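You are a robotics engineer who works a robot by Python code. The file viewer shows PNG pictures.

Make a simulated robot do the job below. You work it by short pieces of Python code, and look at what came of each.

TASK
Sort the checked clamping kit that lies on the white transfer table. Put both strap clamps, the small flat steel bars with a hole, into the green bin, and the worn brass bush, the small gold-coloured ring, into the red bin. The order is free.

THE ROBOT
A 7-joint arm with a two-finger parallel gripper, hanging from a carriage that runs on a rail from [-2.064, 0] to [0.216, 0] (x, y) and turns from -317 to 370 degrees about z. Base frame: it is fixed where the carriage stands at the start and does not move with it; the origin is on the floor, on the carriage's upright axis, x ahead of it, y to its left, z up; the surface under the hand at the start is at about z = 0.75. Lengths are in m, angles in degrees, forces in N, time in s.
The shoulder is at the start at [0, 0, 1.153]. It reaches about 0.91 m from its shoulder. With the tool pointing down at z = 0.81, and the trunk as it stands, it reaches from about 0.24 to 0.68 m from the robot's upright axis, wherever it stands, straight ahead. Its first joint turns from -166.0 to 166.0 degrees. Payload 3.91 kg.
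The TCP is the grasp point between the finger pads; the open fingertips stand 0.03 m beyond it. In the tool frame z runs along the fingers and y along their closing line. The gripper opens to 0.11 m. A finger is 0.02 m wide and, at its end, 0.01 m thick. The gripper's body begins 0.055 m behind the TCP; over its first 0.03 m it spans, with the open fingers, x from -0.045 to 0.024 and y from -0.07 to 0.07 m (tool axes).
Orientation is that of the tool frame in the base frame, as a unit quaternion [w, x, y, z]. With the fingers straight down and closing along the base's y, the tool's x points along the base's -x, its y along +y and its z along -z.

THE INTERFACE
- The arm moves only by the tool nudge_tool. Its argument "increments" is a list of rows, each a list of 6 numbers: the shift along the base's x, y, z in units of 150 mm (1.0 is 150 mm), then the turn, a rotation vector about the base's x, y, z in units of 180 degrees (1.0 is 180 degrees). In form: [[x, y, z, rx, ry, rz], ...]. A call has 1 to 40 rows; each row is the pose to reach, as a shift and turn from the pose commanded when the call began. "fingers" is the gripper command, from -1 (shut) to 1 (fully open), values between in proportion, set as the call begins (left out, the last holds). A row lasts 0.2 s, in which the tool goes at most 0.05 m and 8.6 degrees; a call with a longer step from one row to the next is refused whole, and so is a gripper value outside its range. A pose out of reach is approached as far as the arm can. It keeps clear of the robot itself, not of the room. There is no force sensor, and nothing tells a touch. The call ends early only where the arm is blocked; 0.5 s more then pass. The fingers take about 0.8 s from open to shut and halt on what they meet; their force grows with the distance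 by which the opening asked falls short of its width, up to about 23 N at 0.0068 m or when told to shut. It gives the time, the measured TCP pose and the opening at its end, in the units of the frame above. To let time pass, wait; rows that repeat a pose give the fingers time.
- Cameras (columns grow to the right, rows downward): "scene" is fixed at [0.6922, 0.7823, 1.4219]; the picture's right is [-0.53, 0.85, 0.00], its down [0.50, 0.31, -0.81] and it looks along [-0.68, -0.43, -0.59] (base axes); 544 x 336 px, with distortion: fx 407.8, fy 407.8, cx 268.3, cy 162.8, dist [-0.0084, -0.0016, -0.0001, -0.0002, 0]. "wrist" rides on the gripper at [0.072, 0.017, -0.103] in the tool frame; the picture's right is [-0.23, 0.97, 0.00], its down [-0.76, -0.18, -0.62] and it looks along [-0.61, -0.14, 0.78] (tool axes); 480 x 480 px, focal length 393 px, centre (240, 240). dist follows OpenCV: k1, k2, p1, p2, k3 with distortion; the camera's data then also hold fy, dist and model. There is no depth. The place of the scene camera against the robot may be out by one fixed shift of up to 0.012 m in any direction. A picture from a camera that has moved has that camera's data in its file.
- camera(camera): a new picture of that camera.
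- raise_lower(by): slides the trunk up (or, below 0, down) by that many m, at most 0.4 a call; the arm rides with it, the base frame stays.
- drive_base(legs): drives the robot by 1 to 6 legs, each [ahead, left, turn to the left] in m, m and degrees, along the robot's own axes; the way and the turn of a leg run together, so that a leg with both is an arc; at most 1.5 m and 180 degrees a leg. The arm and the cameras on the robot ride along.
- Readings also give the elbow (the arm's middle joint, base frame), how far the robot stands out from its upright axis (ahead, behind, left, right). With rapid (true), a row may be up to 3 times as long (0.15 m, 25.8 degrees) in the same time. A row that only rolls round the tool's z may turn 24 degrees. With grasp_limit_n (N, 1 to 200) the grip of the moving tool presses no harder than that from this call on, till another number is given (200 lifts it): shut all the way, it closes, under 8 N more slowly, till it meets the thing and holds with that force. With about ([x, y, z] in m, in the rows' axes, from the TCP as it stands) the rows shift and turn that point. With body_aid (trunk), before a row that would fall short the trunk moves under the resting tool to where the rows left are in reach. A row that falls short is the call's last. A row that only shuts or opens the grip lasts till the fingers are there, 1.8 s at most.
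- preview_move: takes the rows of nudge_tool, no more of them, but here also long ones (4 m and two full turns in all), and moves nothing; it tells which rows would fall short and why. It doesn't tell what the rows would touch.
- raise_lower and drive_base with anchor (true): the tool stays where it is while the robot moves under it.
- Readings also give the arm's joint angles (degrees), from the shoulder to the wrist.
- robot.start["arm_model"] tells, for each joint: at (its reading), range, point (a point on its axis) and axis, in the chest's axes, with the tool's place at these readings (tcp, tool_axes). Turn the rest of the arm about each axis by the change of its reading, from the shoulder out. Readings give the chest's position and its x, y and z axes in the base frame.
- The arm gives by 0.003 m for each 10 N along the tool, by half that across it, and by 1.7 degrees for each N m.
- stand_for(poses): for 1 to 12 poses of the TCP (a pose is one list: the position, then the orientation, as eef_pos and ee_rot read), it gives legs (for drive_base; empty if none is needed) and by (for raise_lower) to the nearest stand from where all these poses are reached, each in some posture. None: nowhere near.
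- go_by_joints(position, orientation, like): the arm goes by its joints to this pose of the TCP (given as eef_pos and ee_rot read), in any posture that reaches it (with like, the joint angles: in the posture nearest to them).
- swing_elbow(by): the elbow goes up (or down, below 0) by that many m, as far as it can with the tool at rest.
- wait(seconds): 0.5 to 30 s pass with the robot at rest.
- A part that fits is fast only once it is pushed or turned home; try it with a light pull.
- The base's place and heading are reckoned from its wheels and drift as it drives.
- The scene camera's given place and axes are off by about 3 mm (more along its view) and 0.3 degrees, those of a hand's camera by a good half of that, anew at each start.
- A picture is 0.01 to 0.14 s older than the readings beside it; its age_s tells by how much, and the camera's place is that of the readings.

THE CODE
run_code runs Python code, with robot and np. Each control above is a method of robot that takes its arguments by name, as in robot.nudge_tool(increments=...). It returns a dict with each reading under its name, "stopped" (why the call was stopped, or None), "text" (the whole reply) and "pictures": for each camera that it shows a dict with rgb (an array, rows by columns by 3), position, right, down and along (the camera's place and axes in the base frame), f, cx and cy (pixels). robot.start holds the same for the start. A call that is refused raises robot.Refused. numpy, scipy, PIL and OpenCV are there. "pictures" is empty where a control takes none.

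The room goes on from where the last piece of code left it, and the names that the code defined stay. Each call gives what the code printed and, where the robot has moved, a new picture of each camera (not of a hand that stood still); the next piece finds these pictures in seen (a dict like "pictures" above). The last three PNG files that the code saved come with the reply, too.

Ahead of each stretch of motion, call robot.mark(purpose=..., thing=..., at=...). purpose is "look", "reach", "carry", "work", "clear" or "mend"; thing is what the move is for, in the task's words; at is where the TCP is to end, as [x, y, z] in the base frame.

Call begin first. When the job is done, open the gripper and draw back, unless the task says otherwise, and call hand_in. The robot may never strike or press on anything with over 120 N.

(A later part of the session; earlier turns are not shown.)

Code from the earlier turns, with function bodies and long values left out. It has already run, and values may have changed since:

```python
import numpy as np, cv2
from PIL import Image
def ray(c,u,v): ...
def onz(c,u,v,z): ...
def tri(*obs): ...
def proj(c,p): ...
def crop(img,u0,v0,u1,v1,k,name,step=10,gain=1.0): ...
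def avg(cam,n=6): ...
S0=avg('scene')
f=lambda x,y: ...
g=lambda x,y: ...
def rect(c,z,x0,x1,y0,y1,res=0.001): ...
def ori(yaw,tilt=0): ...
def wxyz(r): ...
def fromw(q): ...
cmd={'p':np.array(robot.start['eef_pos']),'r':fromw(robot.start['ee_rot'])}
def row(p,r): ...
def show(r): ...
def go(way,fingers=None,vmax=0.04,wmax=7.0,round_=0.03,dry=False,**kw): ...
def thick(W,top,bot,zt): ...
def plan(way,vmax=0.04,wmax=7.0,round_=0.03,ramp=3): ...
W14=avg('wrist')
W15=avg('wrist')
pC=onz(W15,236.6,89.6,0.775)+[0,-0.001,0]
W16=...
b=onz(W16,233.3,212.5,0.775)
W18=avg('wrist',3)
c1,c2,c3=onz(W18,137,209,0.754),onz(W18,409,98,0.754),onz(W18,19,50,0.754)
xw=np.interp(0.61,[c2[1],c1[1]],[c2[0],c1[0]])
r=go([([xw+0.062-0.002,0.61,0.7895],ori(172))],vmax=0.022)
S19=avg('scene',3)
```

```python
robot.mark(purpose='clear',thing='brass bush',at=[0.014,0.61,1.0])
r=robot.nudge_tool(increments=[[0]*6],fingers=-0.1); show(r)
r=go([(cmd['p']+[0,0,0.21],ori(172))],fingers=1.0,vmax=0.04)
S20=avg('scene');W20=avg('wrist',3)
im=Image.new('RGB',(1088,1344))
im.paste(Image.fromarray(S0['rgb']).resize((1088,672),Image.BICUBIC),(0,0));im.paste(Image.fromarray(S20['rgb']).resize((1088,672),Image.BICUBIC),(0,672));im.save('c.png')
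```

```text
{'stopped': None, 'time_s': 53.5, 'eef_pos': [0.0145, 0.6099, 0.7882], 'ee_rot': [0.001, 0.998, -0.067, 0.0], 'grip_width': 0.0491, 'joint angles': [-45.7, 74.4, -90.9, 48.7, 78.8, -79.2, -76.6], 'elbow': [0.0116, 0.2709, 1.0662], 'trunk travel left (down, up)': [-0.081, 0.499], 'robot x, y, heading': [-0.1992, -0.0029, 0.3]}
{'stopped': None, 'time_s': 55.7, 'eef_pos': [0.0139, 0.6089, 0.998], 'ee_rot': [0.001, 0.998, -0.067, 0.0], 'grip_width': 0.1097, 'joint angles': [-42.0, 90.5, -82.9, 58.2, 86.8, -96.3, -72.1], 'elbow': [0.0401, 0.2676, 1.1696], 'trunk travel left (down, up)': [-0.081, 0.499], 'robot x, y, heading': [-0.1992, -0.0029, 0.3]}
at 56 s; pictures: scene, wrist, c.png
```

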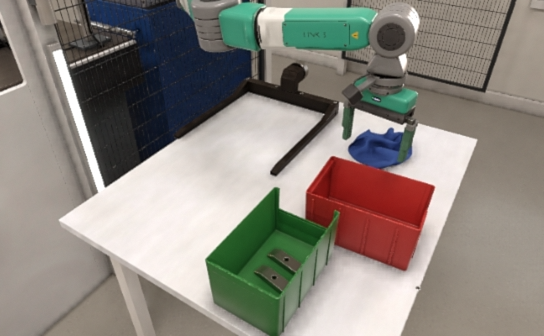

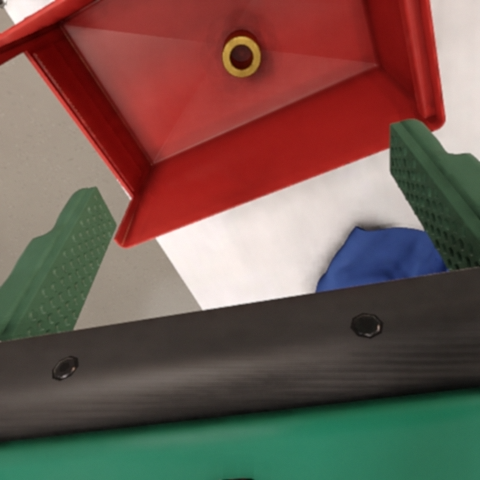

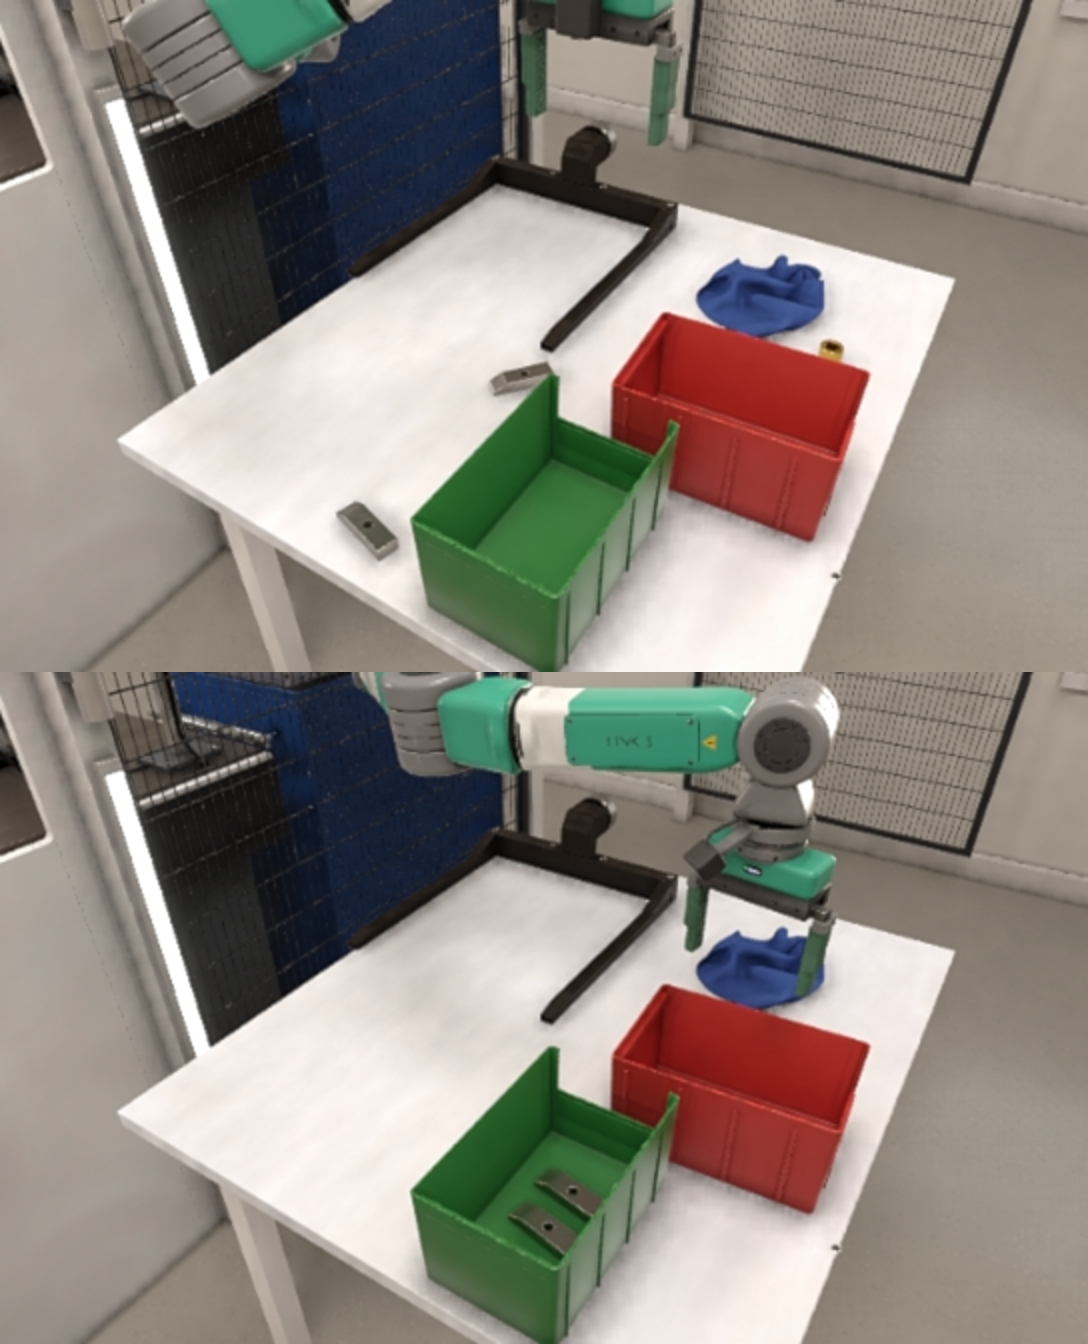

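Request:
hand_in()

```text
Handed in.
```

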